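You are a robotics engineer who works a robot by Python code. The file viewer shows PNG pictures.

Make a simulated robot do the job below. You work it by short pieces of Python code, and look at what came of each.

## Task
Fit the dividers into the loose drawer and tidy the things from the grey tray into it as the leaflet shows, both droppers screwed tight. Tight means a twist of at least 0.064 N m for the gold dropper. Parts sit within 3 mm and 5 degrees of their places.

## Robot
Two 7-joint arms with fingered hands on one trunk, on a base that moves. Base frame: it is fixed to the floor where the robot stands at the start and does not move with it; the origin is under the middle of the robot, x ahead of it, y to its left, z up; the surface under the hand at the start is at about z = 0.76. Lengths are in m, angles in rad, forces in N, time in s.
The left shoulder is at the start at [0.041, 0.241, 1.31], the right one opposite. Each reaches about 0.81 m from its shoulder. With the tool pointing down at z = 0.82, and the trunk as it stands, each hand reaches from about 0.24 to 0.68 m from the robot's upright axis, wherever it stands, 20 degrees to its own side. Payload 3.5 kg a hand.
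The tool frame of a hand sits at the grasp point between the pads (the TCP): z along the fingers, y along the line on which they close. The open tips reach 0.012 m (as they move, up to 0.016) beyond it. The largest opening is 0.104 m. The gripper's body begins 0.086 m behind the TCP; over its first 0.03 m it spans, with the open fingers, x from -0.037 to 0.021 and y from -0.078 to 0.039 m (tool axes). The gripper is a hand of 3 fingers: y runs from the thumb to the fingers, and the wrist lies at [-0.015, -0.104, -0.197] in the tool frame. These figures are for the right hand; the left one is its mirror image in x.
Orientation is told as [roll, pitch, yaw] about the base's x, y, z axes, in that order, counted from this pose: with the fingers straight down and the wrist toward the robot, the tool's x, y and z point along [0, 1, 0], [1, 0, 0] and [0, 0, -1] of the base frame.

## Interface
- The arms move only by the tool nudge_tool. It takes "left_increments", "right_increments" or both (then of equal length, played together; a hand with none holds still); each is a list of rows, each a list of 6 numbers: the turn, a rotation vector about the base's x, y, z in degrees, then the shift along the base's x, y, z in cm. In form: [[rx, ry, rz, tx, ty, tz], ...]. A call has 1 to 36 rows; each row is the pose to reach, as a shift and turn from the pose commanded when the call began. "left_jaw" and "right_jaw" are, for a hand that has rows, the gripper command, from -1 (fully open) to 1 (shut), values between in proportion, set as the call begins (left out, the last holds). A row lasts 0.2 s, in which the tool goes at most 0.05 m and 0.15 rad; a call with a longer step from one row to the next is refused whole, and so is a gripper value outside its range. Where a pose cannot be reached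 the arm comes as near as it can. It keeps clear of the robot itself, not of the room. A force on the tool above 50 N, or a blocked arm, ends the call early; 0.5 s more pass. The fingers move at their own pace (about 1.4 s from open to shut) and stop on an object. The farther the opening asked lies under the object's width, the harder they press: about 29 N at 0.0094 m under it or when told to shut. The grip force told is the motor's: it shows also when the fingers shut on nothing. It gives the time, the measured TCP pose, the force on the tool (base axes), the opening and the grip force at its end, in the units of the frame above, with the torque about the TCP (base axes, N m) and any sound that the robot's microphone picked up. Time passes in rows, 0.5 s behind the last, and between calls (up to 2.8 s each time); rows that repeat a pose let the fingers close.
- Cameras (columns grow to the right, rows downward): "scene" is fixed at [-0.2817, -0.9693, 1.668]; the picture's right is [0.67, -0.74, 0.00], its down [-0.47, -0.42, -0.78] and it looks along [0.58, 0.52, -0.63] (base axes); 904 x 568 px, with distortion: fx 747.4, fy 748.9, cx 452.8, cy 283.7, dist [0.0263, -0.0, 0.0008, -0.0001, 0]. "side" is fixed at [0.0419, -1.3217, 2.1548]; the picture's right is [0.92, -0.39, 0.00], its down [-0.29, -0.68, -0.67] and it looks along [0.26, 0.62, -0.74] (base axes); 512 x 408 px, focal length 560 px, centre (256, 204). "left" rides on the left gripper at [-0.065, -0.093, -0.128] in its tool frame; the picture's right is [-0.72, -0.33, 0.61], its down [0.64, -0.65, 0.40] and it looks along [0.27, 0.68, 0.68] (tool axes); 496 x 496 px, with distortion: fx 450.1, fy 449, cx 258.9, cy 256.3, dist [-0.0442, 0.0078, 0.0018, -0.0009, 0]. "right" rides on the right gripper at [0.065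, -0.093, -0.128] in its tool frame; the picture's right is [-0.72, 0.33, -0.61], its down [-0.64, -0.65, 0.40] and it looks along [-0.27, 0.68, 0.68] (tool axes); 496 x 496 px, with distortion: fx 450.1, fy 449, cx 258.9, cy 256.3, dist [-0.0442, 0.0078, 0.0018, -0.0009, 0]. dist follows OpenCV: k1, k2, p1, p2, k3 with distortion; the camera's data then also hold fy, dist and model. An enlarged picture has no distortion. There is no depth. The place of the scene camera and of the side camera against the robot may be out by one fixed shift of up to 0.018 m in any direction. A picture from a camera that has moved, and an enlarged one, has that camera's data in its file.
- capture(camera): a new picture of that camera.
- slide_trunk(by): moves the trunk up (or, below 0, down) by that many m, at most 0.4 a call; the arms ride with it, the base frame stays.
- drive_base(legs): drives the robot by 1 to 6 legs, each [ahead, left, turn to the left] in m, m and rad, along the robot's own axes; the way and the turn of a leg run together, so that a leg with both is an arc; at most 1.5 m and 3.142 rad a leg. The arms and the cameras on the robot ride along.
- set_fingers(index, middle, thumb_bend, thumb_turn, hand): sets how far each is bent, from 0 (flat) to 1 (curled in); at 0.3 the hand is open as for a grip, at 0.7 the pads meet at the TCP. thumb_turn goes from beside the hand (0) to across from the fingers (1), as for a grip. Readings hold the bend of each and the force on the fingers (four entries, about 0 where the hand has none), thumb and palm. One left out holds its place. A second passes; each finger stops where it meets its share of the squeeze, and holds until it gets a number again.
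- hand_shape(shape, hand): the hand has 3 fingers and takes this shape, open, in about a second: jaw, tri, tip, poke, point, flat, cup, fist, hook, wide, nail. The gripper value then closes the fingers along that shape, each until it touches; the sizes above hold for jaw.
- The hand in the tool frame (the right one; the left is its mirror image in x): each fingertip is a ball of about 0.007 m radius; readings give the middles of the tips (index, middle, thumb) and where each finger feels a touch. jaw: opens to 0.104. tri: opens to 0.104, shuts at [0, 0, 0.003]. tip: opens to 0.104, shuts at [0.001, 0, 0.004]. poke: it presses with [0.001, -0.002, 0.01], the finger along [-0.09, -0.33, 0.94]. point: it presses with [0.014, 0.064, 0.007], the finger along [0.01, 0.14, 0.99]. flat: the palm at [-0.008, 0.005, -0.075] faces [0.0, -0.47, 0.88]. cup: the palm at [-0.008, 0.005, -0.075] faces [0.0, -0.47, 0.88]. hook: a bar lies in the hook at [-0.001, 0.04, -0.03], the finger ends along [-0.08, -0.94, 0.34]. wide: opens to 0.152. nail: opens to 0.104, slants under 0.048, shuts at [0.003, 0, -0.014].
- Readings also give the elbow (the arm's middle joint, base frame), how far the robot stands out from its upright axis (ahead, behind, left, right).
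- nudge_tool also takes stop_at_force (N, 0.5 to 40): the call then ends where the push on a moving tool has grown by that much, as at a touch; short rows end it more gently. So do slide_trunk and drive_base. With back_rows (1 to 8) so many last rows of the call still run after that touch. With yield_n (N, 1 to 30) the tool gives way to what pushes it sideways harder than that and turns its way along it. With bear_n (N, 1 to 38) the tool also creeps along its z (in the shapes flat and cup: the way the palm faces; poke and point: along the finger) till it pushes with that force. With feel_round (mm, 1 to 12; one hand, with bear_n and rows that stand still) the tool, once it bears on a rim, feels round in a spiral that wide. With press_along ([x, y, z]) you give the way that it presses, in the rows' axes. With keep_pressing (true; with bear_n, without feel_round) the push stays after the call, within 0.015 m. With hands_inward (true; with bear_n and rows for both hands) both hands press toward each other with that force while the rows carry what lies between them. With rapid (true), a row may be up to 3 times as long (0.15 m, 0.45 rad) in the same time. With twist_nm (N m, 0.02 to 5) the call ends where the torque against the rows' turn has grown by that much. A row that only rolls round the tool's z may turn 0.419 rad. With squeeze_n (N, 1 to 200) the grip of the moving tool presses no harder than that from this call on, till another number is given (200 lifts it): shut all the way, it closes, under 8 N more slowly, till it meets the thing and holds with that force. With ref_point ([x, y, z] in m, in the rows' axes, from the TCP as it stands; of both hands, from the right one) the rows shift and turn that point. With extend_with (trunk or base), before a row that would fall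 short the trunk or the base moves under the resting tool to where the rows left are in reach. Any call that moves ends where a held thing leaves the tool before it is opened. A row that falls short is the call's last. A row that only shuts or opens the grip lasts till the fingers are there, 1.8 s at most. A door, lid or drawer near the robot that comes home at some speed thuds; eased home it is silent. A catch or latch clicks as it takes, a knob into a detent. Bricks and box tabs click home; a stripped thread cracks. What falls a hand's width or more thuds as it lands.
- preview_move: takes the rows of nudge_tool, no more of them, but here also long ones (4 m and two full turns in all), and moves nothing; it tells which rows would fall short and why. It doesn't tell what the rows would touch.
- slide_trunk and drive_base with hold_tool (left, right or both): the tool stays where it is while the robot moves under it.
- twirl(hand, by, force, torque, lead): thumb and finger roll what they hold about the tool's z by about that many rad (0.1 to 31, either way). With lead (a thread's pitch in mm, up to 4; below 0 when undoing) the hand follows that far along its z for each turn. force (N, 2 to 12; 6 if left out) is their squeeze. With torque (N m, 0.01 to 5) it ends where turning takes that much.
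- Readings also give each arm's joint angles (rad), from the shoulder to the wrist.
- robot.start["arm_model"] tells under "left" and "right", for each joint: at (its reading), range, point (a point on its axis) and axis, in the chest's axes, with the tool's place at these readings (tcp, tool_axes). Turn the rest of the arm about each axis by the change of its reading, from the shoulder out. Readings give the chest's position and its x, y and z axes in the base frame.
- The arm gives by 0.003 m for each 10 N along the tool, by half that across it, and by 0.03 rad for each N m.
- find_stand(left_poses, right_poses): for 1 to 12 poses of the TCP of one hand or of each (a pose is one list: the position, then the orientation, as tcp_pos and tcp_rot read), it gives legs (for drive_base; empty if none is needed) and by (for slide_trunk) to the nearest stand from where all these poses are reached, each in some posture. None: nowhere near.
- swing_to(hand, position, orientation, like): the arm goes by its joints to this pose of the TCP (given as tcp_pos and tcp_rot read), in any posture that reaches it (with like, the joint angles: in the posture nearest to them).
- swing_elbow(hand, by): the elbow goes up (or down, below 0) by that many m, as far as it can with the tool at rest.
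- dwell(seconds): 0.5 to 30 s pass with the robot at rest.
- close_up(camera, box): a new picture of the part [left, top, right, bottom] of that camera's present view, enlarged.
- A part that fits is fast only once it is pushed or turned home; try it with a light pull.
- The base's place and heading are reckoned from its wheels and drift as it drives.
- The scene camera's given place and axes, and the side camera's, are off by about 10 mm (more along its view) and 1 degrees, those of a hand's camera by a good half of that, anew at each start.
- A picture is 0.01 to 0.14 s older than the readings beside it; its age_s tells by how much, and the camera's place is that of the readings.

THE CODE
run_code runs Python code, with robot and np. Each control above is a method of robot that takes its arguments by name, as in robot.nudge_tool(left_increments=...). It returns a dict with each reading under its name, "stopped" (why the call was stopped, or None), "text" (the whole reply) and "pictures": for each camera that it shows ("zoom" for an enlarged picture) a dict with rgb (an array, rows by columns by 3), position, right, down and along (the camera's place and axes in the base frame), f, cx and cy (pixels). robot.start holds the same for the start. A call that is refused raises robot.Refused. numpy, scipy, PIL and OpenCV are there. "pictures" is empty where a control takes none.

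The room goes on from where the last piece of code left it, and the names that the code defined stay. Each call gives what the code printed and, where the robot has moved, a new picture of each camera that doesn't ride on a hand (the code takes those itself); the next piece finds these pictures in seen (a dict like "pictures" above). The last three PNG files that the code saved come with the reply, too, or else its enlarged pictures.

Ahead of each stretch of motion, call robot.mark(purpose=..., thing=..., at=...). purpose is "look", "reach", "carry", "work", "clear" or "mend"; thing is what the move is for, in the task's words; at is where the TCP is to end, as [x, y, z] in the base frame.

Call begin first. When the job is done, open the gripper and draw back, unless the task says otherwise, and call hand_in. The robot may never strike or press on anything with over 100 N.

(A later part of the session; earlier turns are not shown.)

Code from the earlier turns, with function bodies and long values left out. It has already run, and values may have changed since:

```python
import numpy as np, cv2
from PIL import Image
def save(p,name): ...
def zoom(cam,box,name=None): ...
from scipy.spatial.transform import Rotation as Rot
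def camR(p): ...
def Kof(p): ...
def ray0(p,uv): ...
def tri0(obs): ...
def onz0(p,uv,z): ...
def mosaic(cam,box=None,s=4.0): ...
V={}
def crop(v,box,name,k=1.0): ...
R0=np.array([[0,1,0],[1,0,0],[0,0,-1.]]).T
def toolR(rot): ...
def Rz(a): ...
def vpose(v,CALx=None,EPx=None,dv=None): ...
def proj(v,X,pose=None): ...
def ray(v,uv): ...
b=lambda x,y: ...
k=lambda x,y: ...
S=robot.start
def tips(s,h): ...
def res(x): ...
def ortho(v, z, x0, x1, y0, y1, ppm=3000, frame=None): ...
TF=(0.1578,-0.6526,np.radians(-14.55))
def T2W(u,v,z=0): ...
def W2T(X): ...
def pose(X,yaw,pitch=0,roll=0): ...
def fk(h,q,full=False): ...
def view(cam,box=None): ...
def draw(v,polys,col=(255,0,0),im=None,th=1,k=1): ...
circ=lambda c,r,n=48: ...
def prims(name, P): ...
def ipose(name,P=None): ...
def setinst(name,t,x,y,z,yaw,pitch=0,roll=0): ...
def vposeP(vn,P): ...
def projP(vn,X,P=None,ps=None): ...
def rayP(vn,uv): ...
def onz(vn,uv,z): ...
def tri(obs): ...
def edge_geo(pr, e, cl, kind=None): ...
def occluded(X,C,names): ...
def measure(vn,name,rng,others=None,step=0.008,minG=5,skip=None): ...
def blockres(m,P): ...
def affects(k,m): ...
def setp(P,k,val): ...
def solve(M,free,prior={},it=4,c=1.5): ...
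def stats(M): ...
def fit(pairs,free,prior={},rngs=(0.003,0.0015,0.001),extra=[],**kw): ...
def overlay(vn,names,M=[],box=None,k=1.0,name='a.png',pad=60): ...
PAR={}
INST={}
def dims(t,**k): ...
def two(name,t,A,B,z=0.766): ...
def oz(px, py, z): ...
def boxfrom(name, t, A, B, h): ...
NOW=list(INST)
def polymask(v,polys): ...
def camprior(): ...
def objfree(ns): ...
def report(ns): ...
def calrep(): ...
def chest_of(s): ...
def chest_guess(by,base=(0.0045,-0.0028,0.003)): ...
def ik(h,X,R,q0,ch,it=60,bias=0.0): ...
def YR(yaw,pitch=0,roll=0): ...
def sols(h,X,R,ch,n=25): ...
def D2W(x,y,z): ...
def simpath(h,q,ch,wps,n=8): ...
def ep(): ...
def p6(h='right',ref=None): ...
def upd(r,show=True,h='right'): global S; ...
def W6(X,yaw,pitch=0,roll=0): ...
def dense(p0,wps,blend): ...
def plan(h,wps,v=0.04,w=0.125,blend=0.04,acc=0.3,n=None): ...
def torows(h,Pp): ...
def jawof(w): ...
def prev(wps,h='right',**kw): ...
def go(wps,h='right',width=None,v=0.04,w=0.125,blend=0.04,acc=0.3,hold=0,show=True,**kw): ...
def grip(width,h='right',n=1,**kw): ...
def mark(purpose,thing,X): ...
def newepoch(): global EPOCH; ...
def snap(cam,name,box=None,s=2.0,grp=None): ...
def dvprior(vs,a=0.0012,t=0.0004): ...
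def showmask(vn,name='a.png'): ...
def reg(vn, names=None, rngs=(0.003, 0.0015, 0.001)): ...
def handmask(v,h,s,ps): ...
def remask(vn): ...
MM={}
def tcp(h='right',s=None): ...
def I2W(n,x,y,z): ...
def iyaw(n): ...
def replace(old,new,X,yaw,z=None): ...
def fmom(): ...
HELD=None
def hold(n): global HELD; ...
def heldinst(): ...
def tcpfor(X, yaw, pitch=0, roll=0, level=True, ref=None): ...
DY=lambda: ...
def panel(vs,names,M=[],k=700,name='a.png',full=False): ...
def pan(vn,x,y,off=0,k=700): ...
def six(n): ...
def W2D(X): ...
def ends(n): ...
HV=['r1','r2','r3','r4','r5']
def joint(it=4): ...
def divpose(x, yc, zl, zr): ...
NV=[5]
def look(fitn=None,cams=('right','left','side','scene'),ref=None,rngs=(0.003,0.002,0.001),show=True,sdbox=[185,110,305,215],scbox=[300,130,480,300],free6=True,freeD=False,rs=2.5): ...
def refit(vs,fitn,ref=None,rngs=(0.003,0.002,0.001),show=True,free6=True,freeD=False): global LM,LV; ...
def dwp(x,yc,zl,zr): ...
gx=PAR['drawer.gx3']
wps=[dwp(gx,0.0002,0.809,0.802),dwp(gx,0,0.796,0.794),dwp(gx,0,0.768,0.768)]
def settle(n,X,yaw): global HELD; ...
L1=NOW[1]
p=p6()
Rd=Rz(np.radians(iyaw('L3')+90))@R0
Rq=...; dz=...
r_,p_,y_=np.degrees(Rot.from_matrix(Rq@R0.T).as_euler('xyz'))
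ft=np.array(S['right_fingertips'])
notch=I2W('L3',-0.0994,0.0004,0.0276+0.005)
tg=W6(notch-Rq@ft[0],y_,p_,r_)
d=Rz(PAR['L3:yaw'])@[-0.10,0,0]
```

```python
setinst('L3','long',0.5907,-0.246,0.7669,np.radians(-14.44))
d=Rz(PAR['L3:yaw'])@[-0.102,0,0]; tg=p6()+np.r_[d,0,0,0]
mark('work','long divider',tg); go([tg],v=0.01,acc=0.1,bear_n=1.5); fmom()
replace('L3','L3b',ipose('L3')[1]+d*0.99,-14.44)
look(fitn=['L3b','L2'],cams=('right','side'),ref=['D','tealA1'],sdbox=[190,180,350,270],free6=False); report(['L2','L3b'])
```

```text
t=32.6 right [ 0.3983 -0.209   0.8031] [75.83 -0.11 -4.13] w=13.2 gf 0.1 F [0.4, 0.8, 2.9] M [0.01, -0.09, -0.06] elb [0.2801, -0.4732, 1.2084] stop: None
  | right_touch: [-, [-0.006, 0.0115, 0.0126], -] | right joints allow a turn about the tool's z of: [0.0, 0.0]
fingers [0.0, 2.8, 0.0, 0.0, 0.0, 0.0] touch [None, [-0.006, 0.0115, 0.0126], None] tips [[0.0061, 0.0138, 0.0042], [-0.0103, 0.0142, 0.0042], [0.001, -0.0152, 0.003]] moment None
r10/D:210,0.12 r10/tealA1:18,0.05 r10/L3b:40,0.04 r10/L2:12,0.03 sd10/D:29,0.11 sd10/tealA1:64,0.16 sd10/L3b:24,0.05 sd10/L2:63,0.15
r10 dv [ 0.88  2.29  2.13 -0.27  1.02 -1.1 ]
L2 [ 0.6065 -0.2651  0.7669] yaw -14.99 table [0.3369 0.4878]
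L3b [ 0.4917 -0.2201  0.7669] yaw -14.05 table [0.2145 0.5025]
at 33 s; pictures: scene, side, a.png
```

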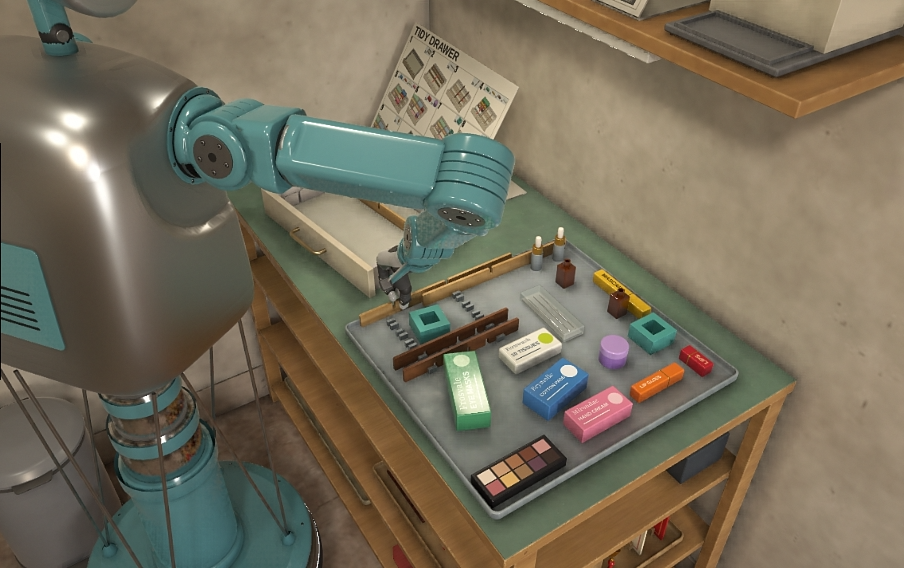

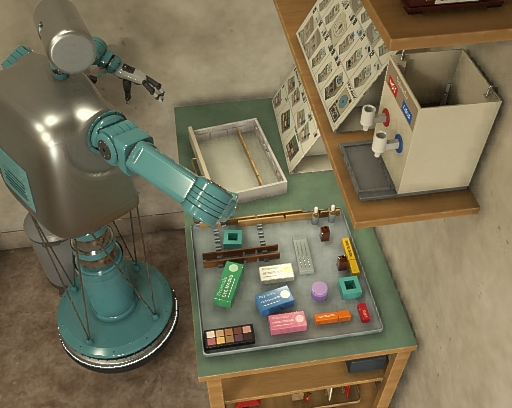

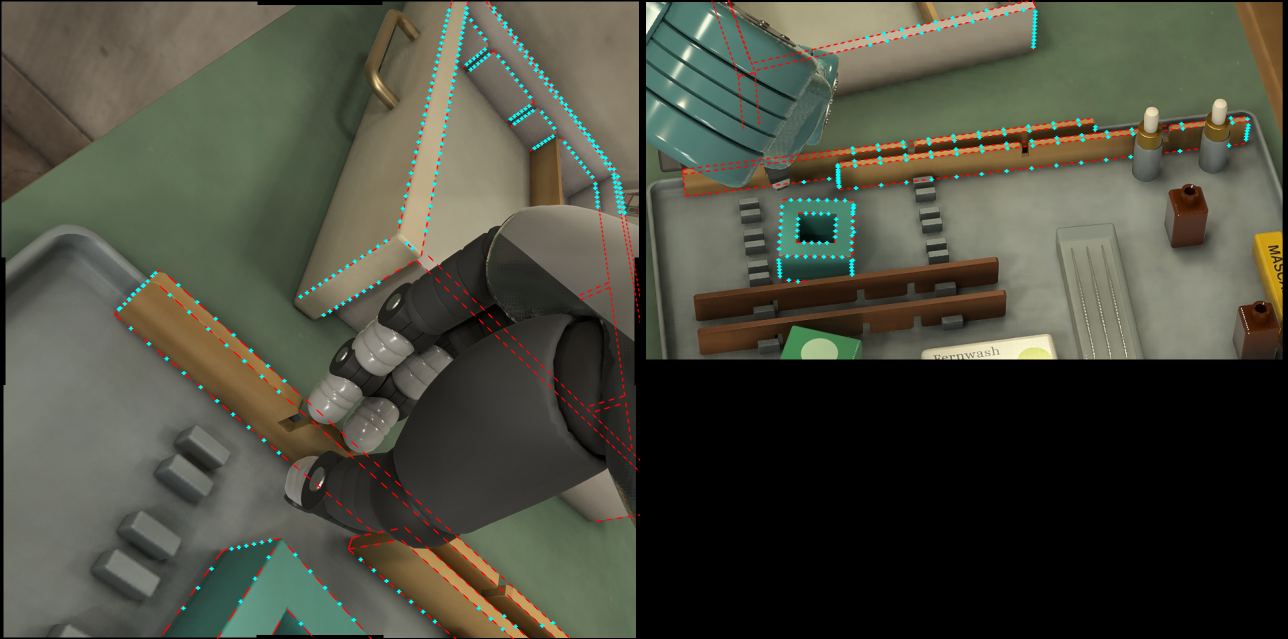

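```python
print(S['right_joint angles'],S['chest position'])
g=I2W('L3b',-0.0605,0,0.0276-0.0065+0.004); gy=iyaw('L3b')+90+10; p=p6()
wA=[p+[0,0,0.008,0,0,0],W6([g[0],g[1],p[2]+0.008],gy),W6(g,gy)]
pl=D2W(PAR['drawer.gx1'],-0.0605,0.795); py=DY()+180+9.5
wB=[W6(g+[0,0,0.10],gy+5),W6([pl[0],pl[1],0.885],py),W6(pl,py)]
prev(wA+wB,blend=0.01)
def chest(): 
    c,C=chest_of(S); e=ep(); Q=Rz(e[2]); U,_,Vt=np.linalg.svd(C); return Q@c+[e[0],e[1],0],Q@U@Vt
for nm,X,y in(('grip',g,gy),('hover',pl+[0,0,0.06],py),('place',pl,py)):
    o=sols('right',X,YR(y),chest(),16); print(nm,[(round(a[0],2),np.round(a[1],2),round(a[2][2],2)) for a in o[:2]])
```

```text
[-0.03, 1.642, -0.771, 2.149, 1.264, -0.141, -0.415] [0.0406, 0.0168, 1.2132]
23 rows: every row is in reach | right fingertips at the last pose, as now bent (base frame): [[0.473, -0.016, 0.792], [0.472, 0.001, 0.792], [0.502, -0.009, 0.793]]
grip [(np.float64(0.61), array([ 0.16,  1.45, -0.74,  1.9 ,  1.91, -0.54, -1.18]), np.float64(1.16)), (np.float64(0.61), array([-0.29,  0.99,  0.08,  1.9 ,  1.5 , -1.05, -1.08]), np.float64(1.05))]
hover [(np.float64(0.25), array([ 1.3 ,  0.5 , -1.42,  1.18,  1.8 , -1.76, -2.13]), np.float64(1.11)), (np.float64(0.1), array([ 1.15,  0.46, -1.13,  1.18,  1.6 , -1.91, -2.11]), np.float64(1.07))]
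place [(np.float64(0.37), array([ 1.26,  0.42, -1.55,  1.01,  1.83, -1.64, -2.27]), np.float64(1.09)), (np.float64(0.22), array([ 1.12,  0.4 , -1.23,  1.01,  1.57, -1.78, -2.25]), np.float64(1.06))]
at 33 s; pictures: scene, side
```

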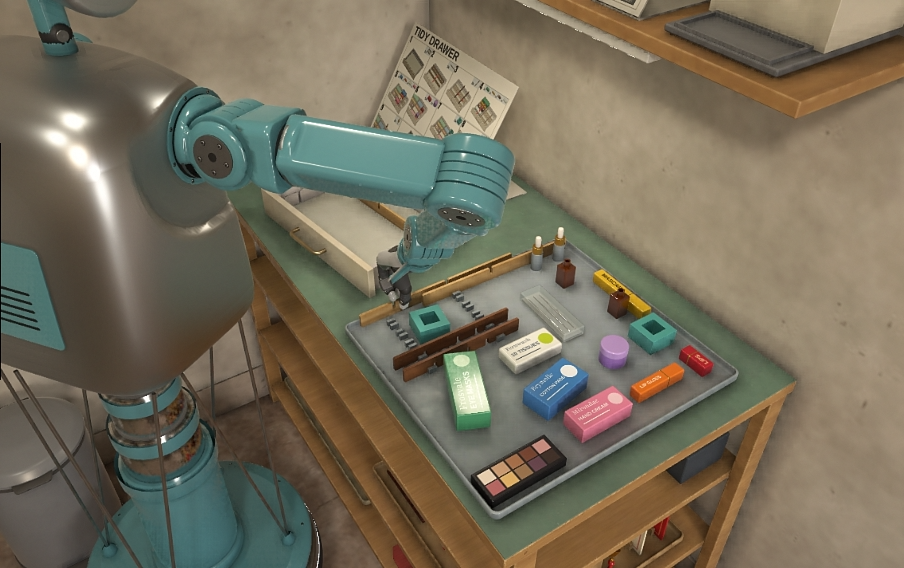

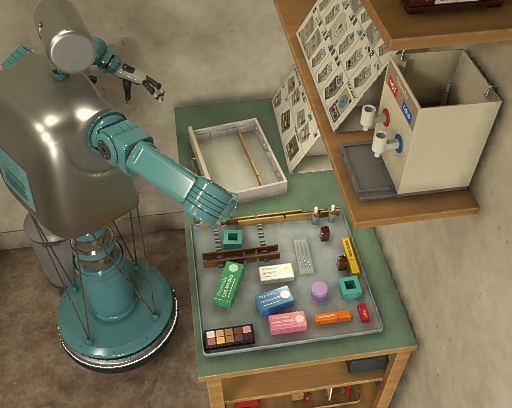

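```python
g=I2W('L3b',-0.0605,0.0005,0.0276-0.0065+0.004); p=p6()
mark('reach','long divider',g)
go([p+[0,0,0.009,0,0,0],W6([g[0],g[1],p[2]+0.009],gy),W6(g+[0,0,0.016],gy)],v=0.012,w=0.06,blend=0.006)
look(fitn=['L3b'],cams=('right',),ref=['D','tealA1','L2'],free6=False,show=False); report(['L3b'])
g=I2W('L3b',-0.0605,0.0005,0.0276-0.0065+0.004)
go([W6(g+[0,0,0.012],gy),W6(g,gy)],v=0.005,blend=0.002,stop_at_force=2.5); print(g); fmom()
look(fitn=['L3b'],cams=('right',),ref=['D','tealA1','L2'],free6=False,show=False); report(['L3b']); overlay(LV[0],['L3b','L2'],box=[200,600,1000,1280],k=0.8,name='a.png')
```

```text
t=34.3 right [ 0.4351 -0.2054  0.8086] [85.8   0.   -0.17] w=13.0 gf 0.1 F [0.1, 0.5, -0.3] M [-0.01, 0.0, -0.02] elb [0.2805, -0.4682, 1.1676] stop: None
  | right joints allow a turn about the tool's z of: [0.175, -2.967]
r11/D:232,0.10 r11/tealA1:27,0.13 r11/L2:28,0.04 r11/L3b:56,0.04
r11 dv [-0.7   2.07 -0.44  0.76  0.92 -0.9 ]
L3b [ 0.4917 -0.2201  0.7669] yaw -14.06 table [0.2146 0.5026]
t=35.5 right [ 0.432  -0.2058  0.7926] [85.69  0.11 -0.17] w=13.0 gf 0.2 F [0.6, -0.3, -0.1] M [0.01, -0.01, 0.03] elb [0.2772, -0.4681, 1.1549] stop: None
  | right joints allow a turn about the tool's z of: [0.175, -2.793]
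[ 0.4332 -0.2049  0.792 ]
fingers [0.0, 0.1, 0.0, 0.1, 0.0, 0.0] touch None tips [[0.0061, 0.0138, 0.0042], [-0.0103, 0.0142, 0.0042], [0.001, -0.0152, 0.003]] moment None
r12/D:207,0.08 r12/tealA1:30,0.10 r12/L2:15,0.02 r12/L3b:45,0.04
r12 dv [-0.61  1.36 -0.12  0.63  0.79 -1.06]
L3b [ 0.4918 -0.22    0.7669] yaw -14.04 table [0.2146 0.5026]
at 36 s; pictures: scene, side, a.png
```

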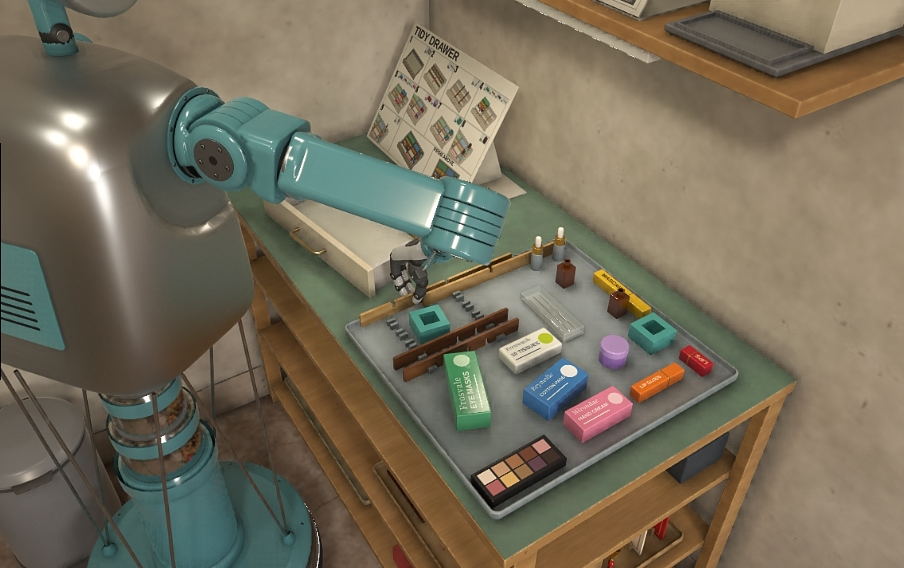

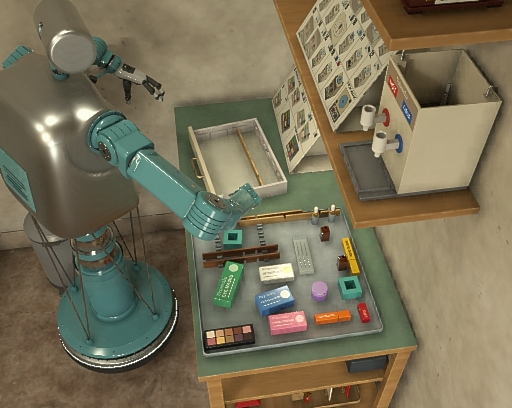

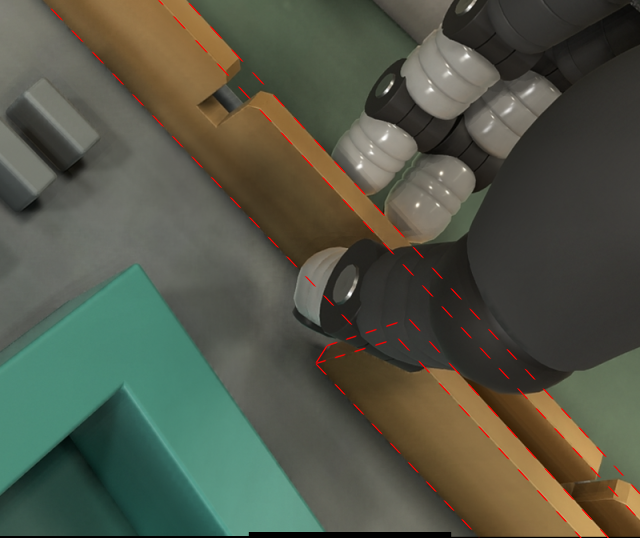

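```python
grip(0.002); fmom(); hold('L3b')
look(cams=('right','side'),ref=['D','tealA1','L2'],sdbox=[190,180,350,270],show=False); n=HELD['n']; report([n]); ends(n); print(p6()[3]-90-iyaw(n))
```

```text
t=36.8 right [ 0.432  -0.2059  0.7926] [85.75  0.11  0.06] w=0.6 gf 29.5 F [0.3, -0.7, -0.6] M [-0.01, 0.0, -0.07] elb [0.2772, -0.4681, 1.1549] stop: None
  | left_mean force: [-0.03, -0.1, -0.18] | right_mean force: [0.12, 0.02, -0.04] | right_touch: [[0.0068, 0.0046, 0.0038], [-0.0097, 0.0023, 0.004], [-0.0004, -0.0019, 0.003]] | right joints allow a turn about the tool's z of: [0.175, -2.793]
fingers [18.0, 8.6, 0.1, 0.0, 27.0, 0.0] touch [[0.0068, 0.0046, 0.0038], [-0.0097, 0.0023, 0.004], [-0.0004, -0.0019, 0.003]] tips [[0.0071, 0.008, 0.0043], [-0.0098, 0.0062, 0.003], [0.0015, -0.0058, 0.0034]] moment -0.049780000000000005
r13/D:207,0.09 r13/tealA1:30,0.10 r13/L2:25,0.05 r13/L3b_1:49,0.11 sd13/D:20,0.10 sd13/tealA1:49,0.18 sd13/L2:45,0.15 sd13/L3b_1:17,0.09
r13 dv [-0.67  1.64 -0.09  0.59  0.8  -1.02]
L3b_1 [ 0.4905 -0.2226  0.7674] yaw -13.44 table [0.214  0.4998]
L3b_1 ends (drawer frame, mm) [-194.5 -250.1  768.4] [ 136.6 -292.9  766.5] ypr [-7.37  0.32 -5.61]
9.179098037921218
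at 37 s; pictures: scene, side, 381_zoom.png, 382_zoom.png, 383_zoom.png
```

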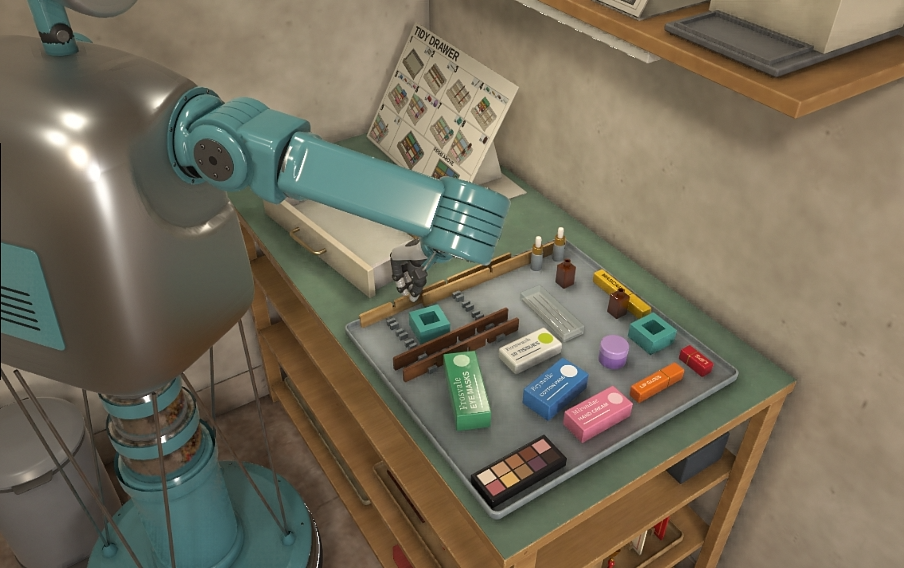

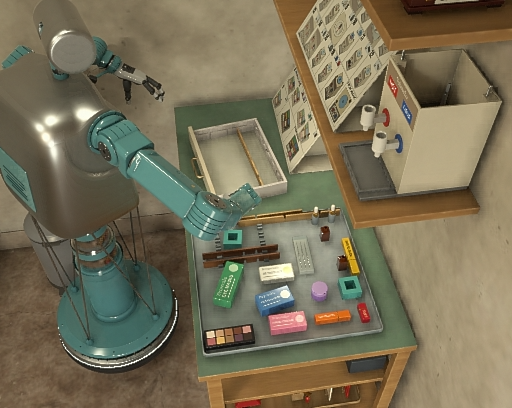

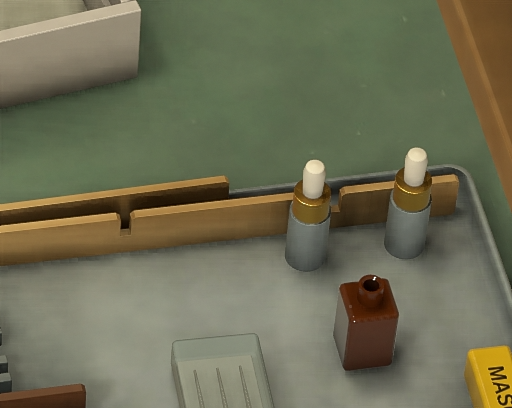

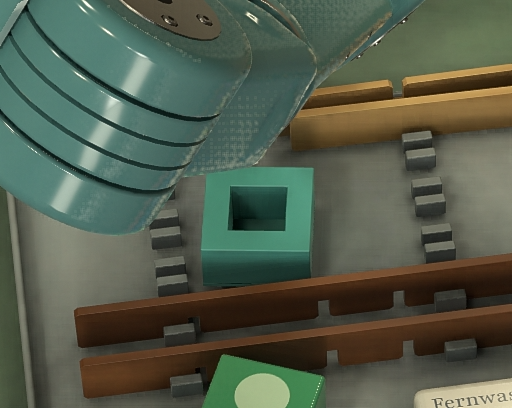

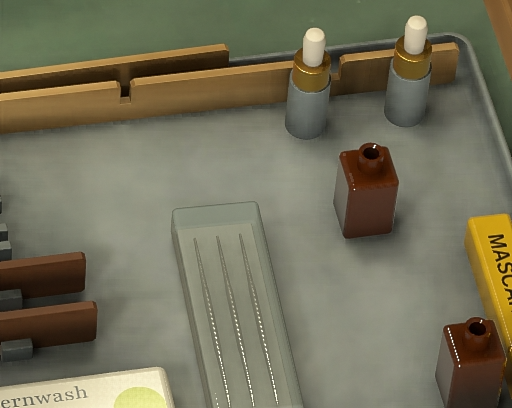

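```python
def blank(): Image.fromarray(np.zeros((8,8,3),np.uint8)).save('a.png')
p=p6(); gx=PAR['drawer.gx1']
tg=tcpfor(D2W(gx,0,0.838),DY()+90,level=False,ref=180); tg[3]-=2; print(tg)
lv=Rz(TF[2])@[0,0.004,0]
wps=[W6(p[:3]+[0,0,0.025],p[3]),W6(p[:3]+lv+[0,0,0.06],p[3]+2),W6([p[0]+lv[0],p[1]+lv[1],0.895],p[3]+4),W6([tg[0],tg[1],0.895],tg[3]),tg]
mark('carry','long divider',tg); go(wps,v=[0.012,0.02,0.03,0.04,0.015],blend=[0.01,0.01,0.017,0.03]); fmom()
n=heldinst()
for c,vn,box,s in(('right','r14',None,2.5),('left','l14',[200,0,496,400],3),('side','sd14',[185,110,305,215],6),('scene','sc14',[260,150,440,300],5)): snap(c,vn,box,s); remask(vn)
NV[0]=14; panel(['r14','l14'],['D',n],full=True); panel(['sd14','sc14'],['D',n],name='b.png',full=True)
```

```text
[  0.4815  -0.0093   0.8621 181.1486   0.       0.    ]
t=41.7 right [ 0.4812 -0.0104  0.8637] [181.15   0.06  -0.46] w=0.7 gf 29.3 F [0.9, 0.3, -0.1] M [0.0, -0.03, 0.04] elb [0.4275, -0.2255, 1.093] stop: None
  | right_touch: [[0.0056, 0.003, 0.0031], [-0.0094, 0.0016, 0.0025], [0.0005, -0.0019, 0.0027]] | right joints allow a turn about the tool's z of: [3.491, -1.222]
fingers [17.2, 10.0, 0.0, 0.1, 27.1, 0.1] touch [[0.0056, 0.003, 0.0031], [-0.0094, 0.0016, 0.0025], [0.0005, -0.0019, 0.0027]] tips [[0.0057, 0.0071, 0.004], [-0.0088, 0.0055, 0.0034], [0.0002, -0.0062, 0.0026]] moment 0.011230000000000013
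at 42 s; pictures: scene, side, a.png, b.png
```

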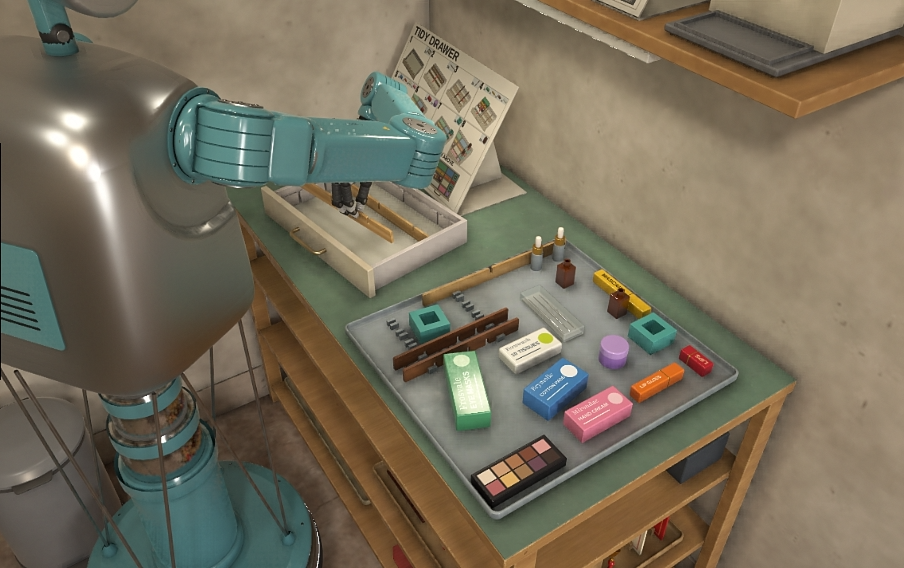

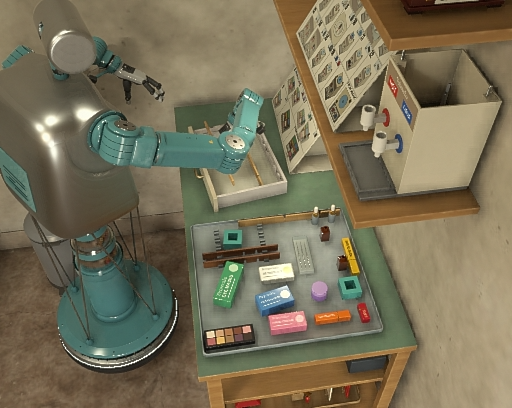

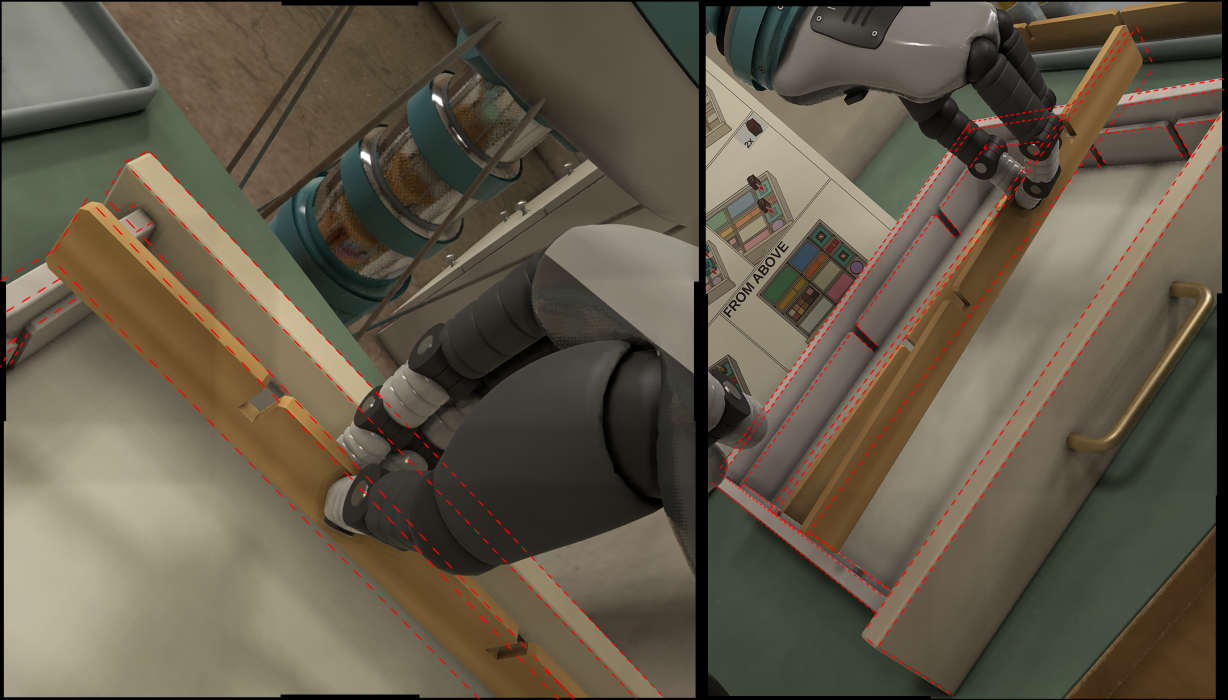

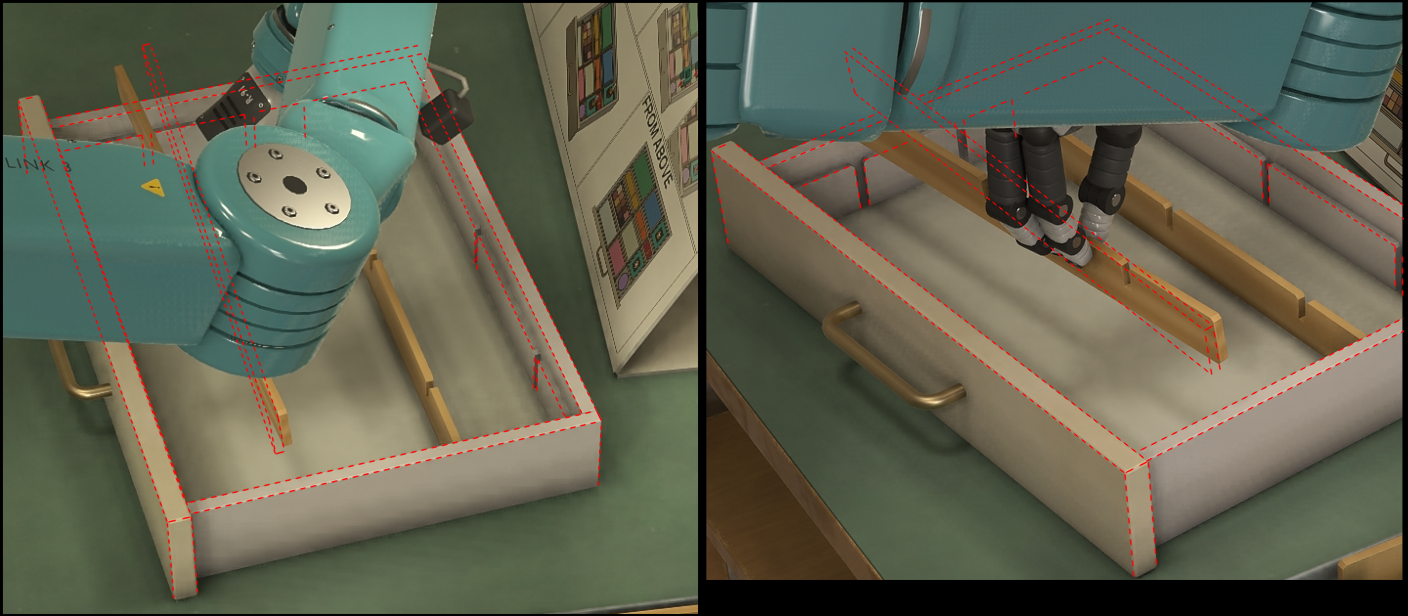

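```python
def coarse(vs,n,ry=12,rp=8):
    # search the held part's yaw and pitch about the grip for the best edge match
    G={}
    for v in vs:
        im=np.sqrt(V[v]['rgb'].astype(np.float32)+10); im=cv2.GaussianBlur(im,(0,0),2.0); G[v]=(cv2.Sobel(im,cv2.CV_32F,1,0),cv2.Sobel(im,cv2.CV_32F,0,1))
    R,t=ipose(n); c=tcp()[0]; ty=INST[n]; L,W,H=[PAR[ty+'.'+a] for a in 'LWH']; xs=np.linspace(-L/2,L/2,50); best=[]
    ps={v:vposeP(v,PAR) for v in vs}
    for dy in np.arange(-ry,ry+.1,0.4):
        for dp in np.arange(-rp,rp+.1,0.4):
            Q=Rz(np.radians(dy))@Rot.from_rotvec(R[:,1]*np.radians(dp)).as_matrix(); R2=Q@R; t2=c+Q@(t-c); sc=0
            for v in vs:
                sd_=np.sign((ps[v][1]-t2)@R2[:,1]); h,w=V[v]['rgb'].shape[:2]
                X=np.r_[np.c_[xs,xs*0-sd_*W/2,xs*0+H],np.c_[xs,xs*0+sd_*W/2,xs*0]]@R2.T+t2; uv=projP(v,X,ps=ps[v]); d=uv[26]-uv[24]; d/=np.linalg.norm(d)
                ok=(uv[:,0]>0)&(uv[:,0]<w-1)&(uv[:,1]>0)&(uv[:,1]<h-1); ii=uv[ok].astype(int); ii=ii[~V[v]['mask'][ii[:,1],ii[:,0]]]
                g=np.linalg.norm(G[v][0][ii[:,1],ii[:,0]]*d[1]-G[v][1][ii[:,1],ii[:,0]]*d[0],axis=1); sc+=np.minimum(g,2.5).sum()
            best.append((sc,dy,dp,R2,t2))
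    sc,dy,dp,R2,t2=max(best,key=lambda a:a[0]); r,p,y=Rot.from_matrix(R2).as_euler('xyz'); setinst(n,ty,*t2,y,p,r); print('coarse',round(dy,1),round(dp,1))
vs=['r14','l14','sd14','sc14']; coarse(vs,n); refit(vs,[n],ref=['D',L1]); ends(n); print(p6()[3]-90-iyaw(n))
```

```text
coarse 4.0 -0.8
r14/D:62,0.36 r14/L3b_2:40,0.25 l14/D:324,0.23 l14/L1_3:48,0.27 l14/L3b_2:83,0.43 sd14/D:157,0.19 sd14/L1_3:16,0.51 sd14/L3b_2:13,0.48 sc14/D:98,0.17 sc14/L1_3:27,0.37 sc14/L3b_2:24,0.46
r14 dv [ 0.32 -2.17 -1.83 -1.3  -1.69 -0.79]
L3b_2 ends (drawer frame, mm) [ -57.3 -167.7  839.8] [-64.7 166.2 839.3] ypr [91.27  0.09  3.2 ]
5.8456187772599435
at 42 s; pictures: a.png
```

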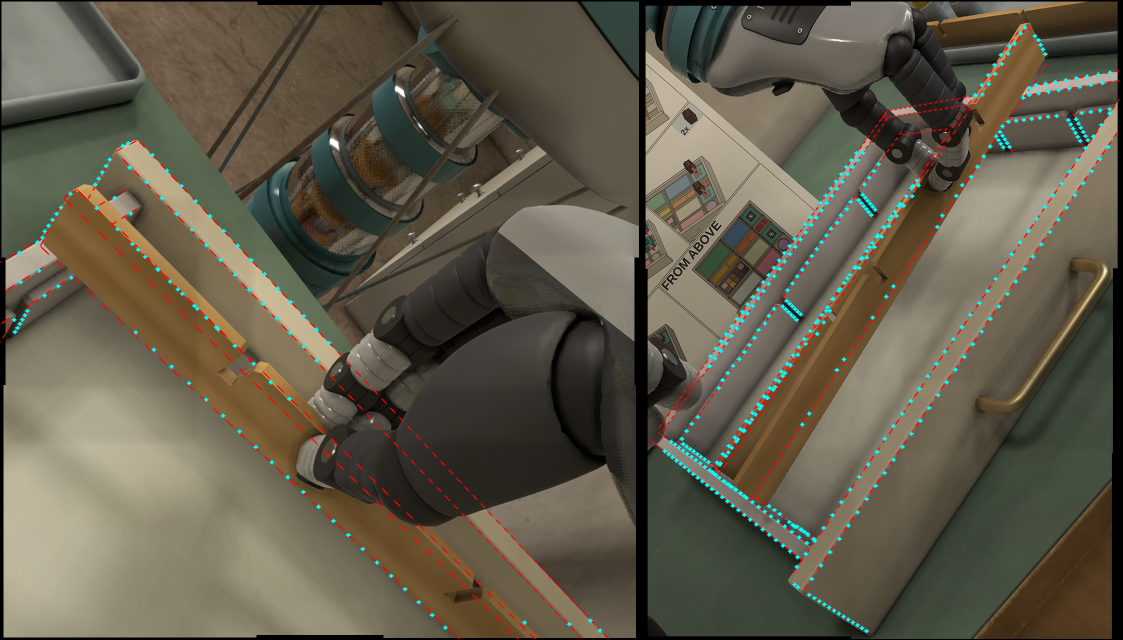

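```python
def fromends(n,obsA,obsB,roll=0):
    A,e1=tri(obsA); B,e2=tri(obsB); d=B-A; Ln=np.linalg.norm(d); d/=Ln; ya=np.arctan2(d[1],d[0]); pi_=-np.arcsin(d[2]); Rr=Rot.from_euler('xyz',[np.radians(roll),pi_,ya]).as_matrix()
    setinst(n,INST[n],*((A+B)/2-Rr@[0,0,0.0268]),ya,pi_,np.radians(roll)); print(e1,e2,Ln)
for v in('r14','l14'):
    for i in range(6): PAR['dv%s.%d'%(v,i)]=0
fromends(n,[pan('r14',89,204),pan('sc14',1215,317,704),pan('sd14',282,411),pan('l14',1122,27,704)],[pan('sd14',118,66),pan('l14',808,526,704)],roll=-4)
refit(vs,[n,L1],ref=['D']); ends(n); ends(L1); print(p6()[3]-90-iyaw(n))
```

```text
[0.5, 0.2, 0.3, 0.6] [1.0, 1.0] 0.3278949833909942
r14/D:56,0.16 r14/L3b_2:56,0.08 l14/D:329,0.21 l14/L3b_2:124,0.07 l14/L1_3:76,0.04 sd14/D:157,0.19 sd14/L3b_2:20,0.14 sd14/L1_3:16,0.15 sc14/D:98,0.17 sc14/L3b_2:31,0.06 sc14/L1_3:27,0.07
r14 dv [-0.11 -0.4  -0.38 -0.99 -1.73 -0.76]
L3b_2 ends (drawer frame, mm) [ -55.9 -168.4  843.1] [-68.7 165.1 830.3] ypr [92.2   2.2  -4.45]
L1_3 ends (drawer frame, mm) [ 49.1 168.3 769.2] [  48.4 -165.7  769.9] ypr [-90.12  -0.12  -0.02]
5.000830386665314
at 42 s; pictures: a.png
```

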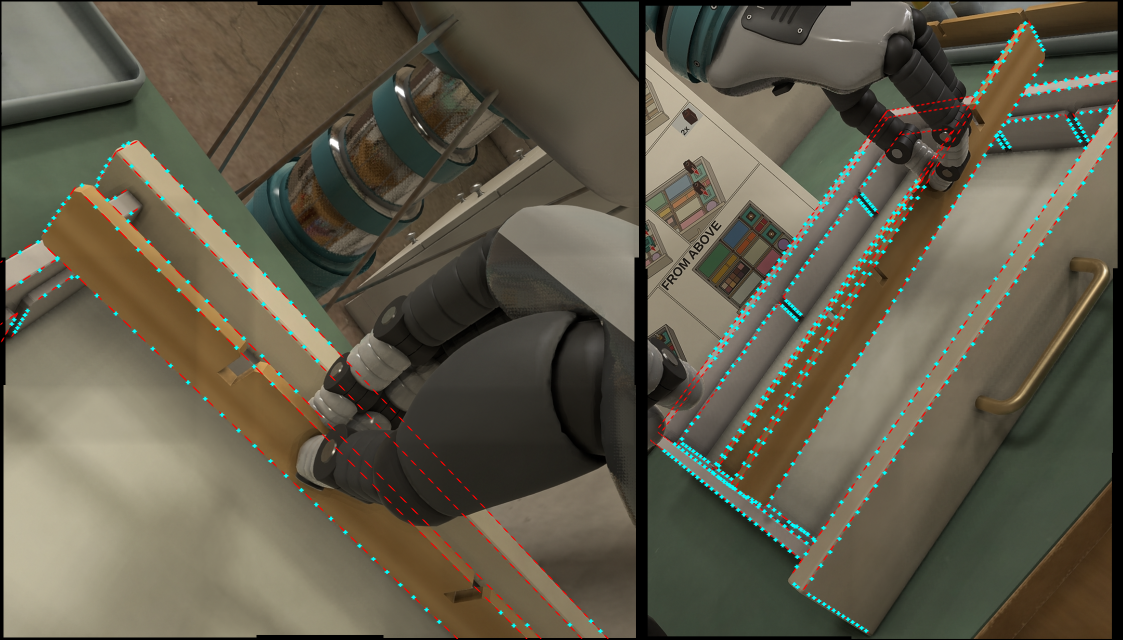

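```python
settle_=HELD; setinst(L1,'long',*D2W(0.0488,0,0.7696),np.radians(DY()-90.1)); MM['14']=[m for m in LM if m and m['name']=='D']; HV.append('r14')
def dwp(x,yc,zl,zr,flip=False):
    X,pit=divpose(x,yc,zl,zr); return tcpfor(X,DY()+90,-pit) if flip else tcpfor(X,DY()-90,pit)
tg=dwp(gx,0,0.8205,0.822,True); print(tg); mark('carry','long divider',tg); go([tg],v=0.008,w=0.03)
look(scbox=[260,150,440,300],show=False); ends(HELD['n']); blank()
```

```text
[  0.485   -0.0118   0.8455 178.9189  -4.1855  -2.7731]
t=42.9 right [ 0.4855 -0.009   0.8458] [179.14  -4.18  -2.41] w=0.0 gf 29.3 F [-0.4, 0.5, -0.1] M [0.0, 0.0, 0.0] elb [0.4253, -0.2118, 1.083] stop: None
  | right_touch: [[0.0059, 0.0029, 0.0039], [-0.011, 0.0016, 0.0035], [-0.0003, -0.0026, 0.0035]] | right joints allow a turn about the tool's z of: [4.538, -1.047]
r15/D:77,0.26 r15/L3b_3:51,0.05 l15/D:307,0.21 l15/L3b_3:125,0.06 sd15/D:148,0.18 sd15/L3b_3:25,0.17 sc15/D:89,0.19 sc15/L3b_3:32,0.13
r15 dv [ 1.45 -1.86 -4.18 -2.07 -0.77 -1.87]
L3b_3 ends (drawer frame, mm) [ -59.1 -166.   821.1] [-56.9 168.  821.8] ypr [89.63 -0.12  0.36]
at 43 s; pictures: scene, side, a.png
```

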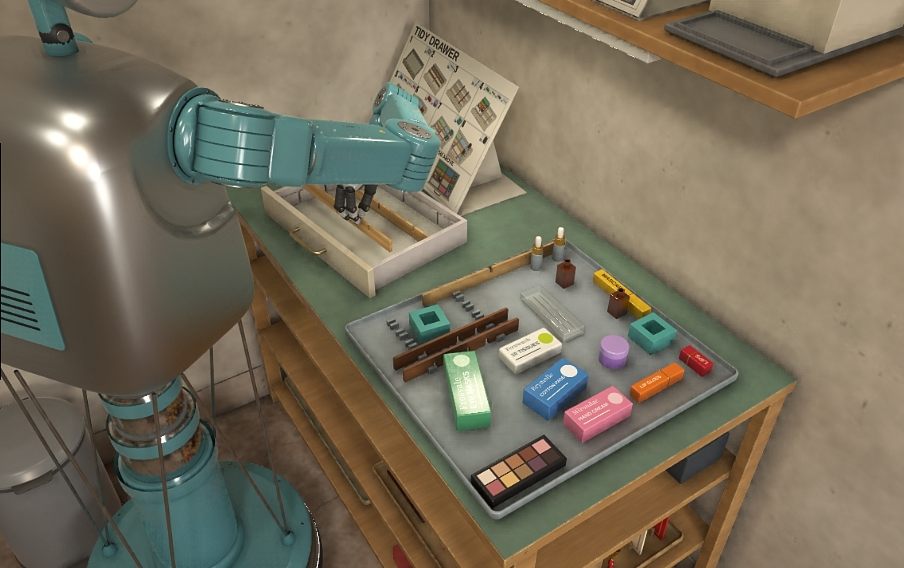

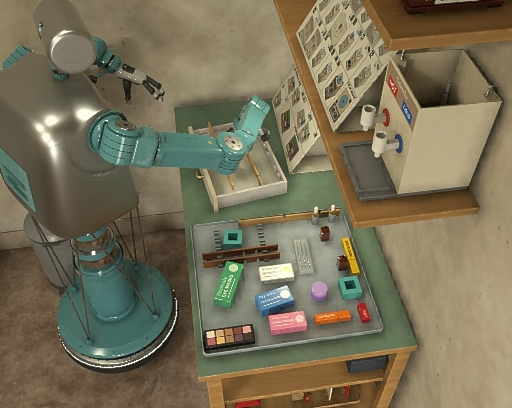

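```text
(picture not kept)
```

```python
wps=[dwp(gx,0,0.819,0.819,True),dwp(gx,0,0.796,0.796,True),dwp(gx,0,0.768,0.768,True)]
mark('carry','long divider',wps[-1]); go(wps,v=[0.002,0.005,0.005],w=0.01,blend=0.001,stop_at_force=4)
look(scbox=[260,150,440,300]); ends(HELD['n'])
```

```text
t=45.3 right [ 0.4857 -0.0116  0.8143] [179.14  -4.13  -2.41] w=0.0 gf 29.3 F [0.2, -0.5, -0.4] M [0.0, 0.04, -0.04] elb [0.417, -0.2023, 1.074] stop: stopped in row 9 (right hand): the force on the tool changed by as much as was asked; the commanded pose now lies on the row's line, as far along as the tool got
  | right_touch: [[0.0056, 0.004, 0.0042], [-0.0107, 0.0015, 0.003], [-0.0007, -0.0018, 0.0028]] | right joints allow a turn about the tool's z of: [4.712, -1.047] | stopped in row 9 (right hand): the force on the tool changed by as much as was asked; the commanded pose now lies on the row's line, as far along as the tool got
r16/D:97,0.16 r16/L3b_4:57,0.05 l16/D:329,0.18 l16/L3b_4:64,0.27 sd16/D:139,0.18 sd16/L3b_4:10,0.17 sc16/D:87,0.17 sc16/L3b_4:12,0.22
r16 dv [ 1.58 -0.97 -4.32 -2.15 -1.65 -0.89]
L3b_4 ends (drawer frame, mm) [ -57.4 -166.9  790.1] [-54.3 167.  788.8] ypr [89.48  0.23  0.46]
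at 45 s; pictures: scene, side, a.png
```

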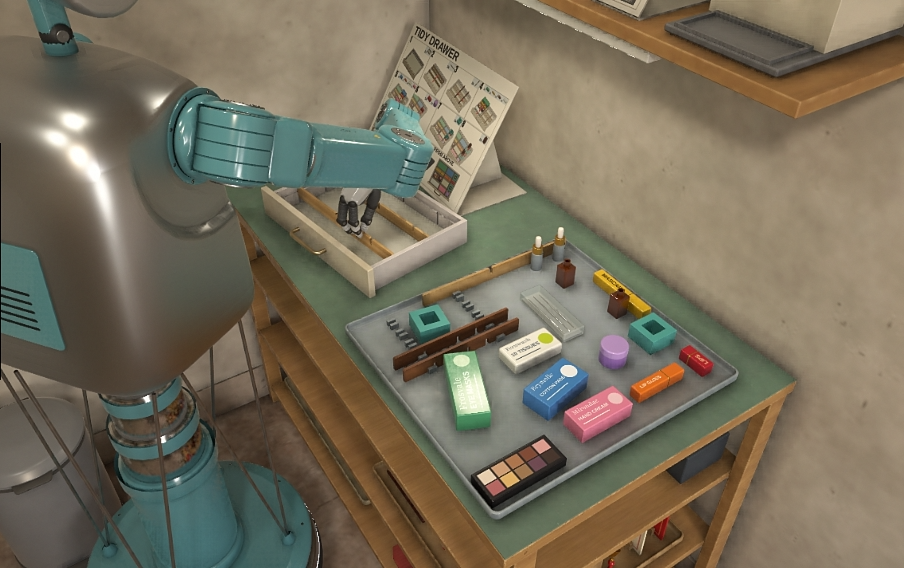

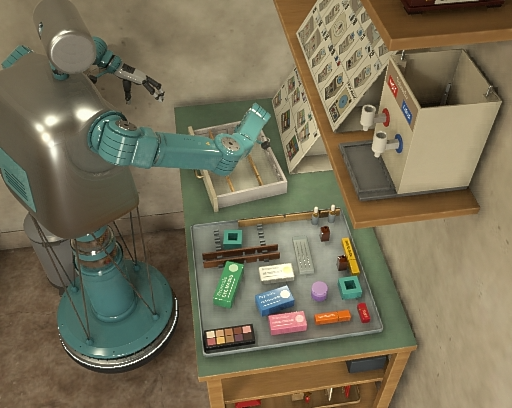

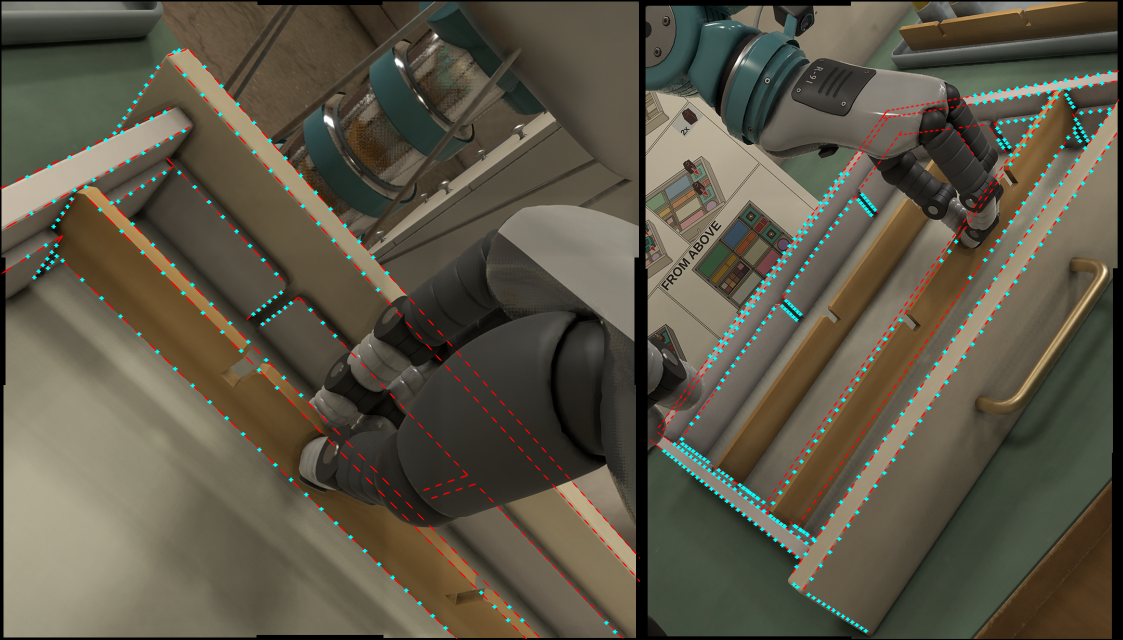

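```python
n=HELD['n']; X,pit=divpose(-0.0555,0,0.7975,0.787); setinst(n,'long',*X,np.radians(DY()+89.5),np.radians(-pit),0)
refit(LV,[n],show=False); ends(n)
def around(vn,X,r):
    uv=projP(vn,X); ps=vposeP(vn,PAR); q=ps[2]*r/np.linalg.norm(np.array(X)-ps[1]); H,W=V[vn]['rgb'].shape[:2]
    return [max(0,uv[0]-q),max(0,uv[1]-q),min(W,uv[0]+q),min(H,uv[1]+q)]
def closeups(vs,X,r,names,k=450,name='a.png',M=[]):
    ims=[overlay(v,names,M,box=around(v,X,r),k=k,name=None) for v in vs]; H=max(i.shape[0] for i in ims)
    Image.fromarray(np.concatenate([np.pad(i,((0,H-i.shape[0]),(0,4),(0,0))) for i in ims],1)).save(name)
closeups(LV[1:],D2W(gx,0.165,0.80),0.028,[n])
```

```text
r16/D:97,0.16 r16/L3b_4:55,0.04 l16/D:331,0.18 l16/L3b_4:49,0.35 sd16/D:139,0.18 sd16/L3b_4:10,0.25 sc16/D:87,0.17 sc16/L3b_4:15,0.45
r16 dv [ 1.47 -1.33 -4.3  -2.13 -1.64 -0.86]
L3b_4 ends (drawer frame, mm) [ -57.4 -166.7  790. ] [-52.9 167.2 790.4] ypr [89.22 -0.06  0.35]
at 45 s; pictures: a.png
```

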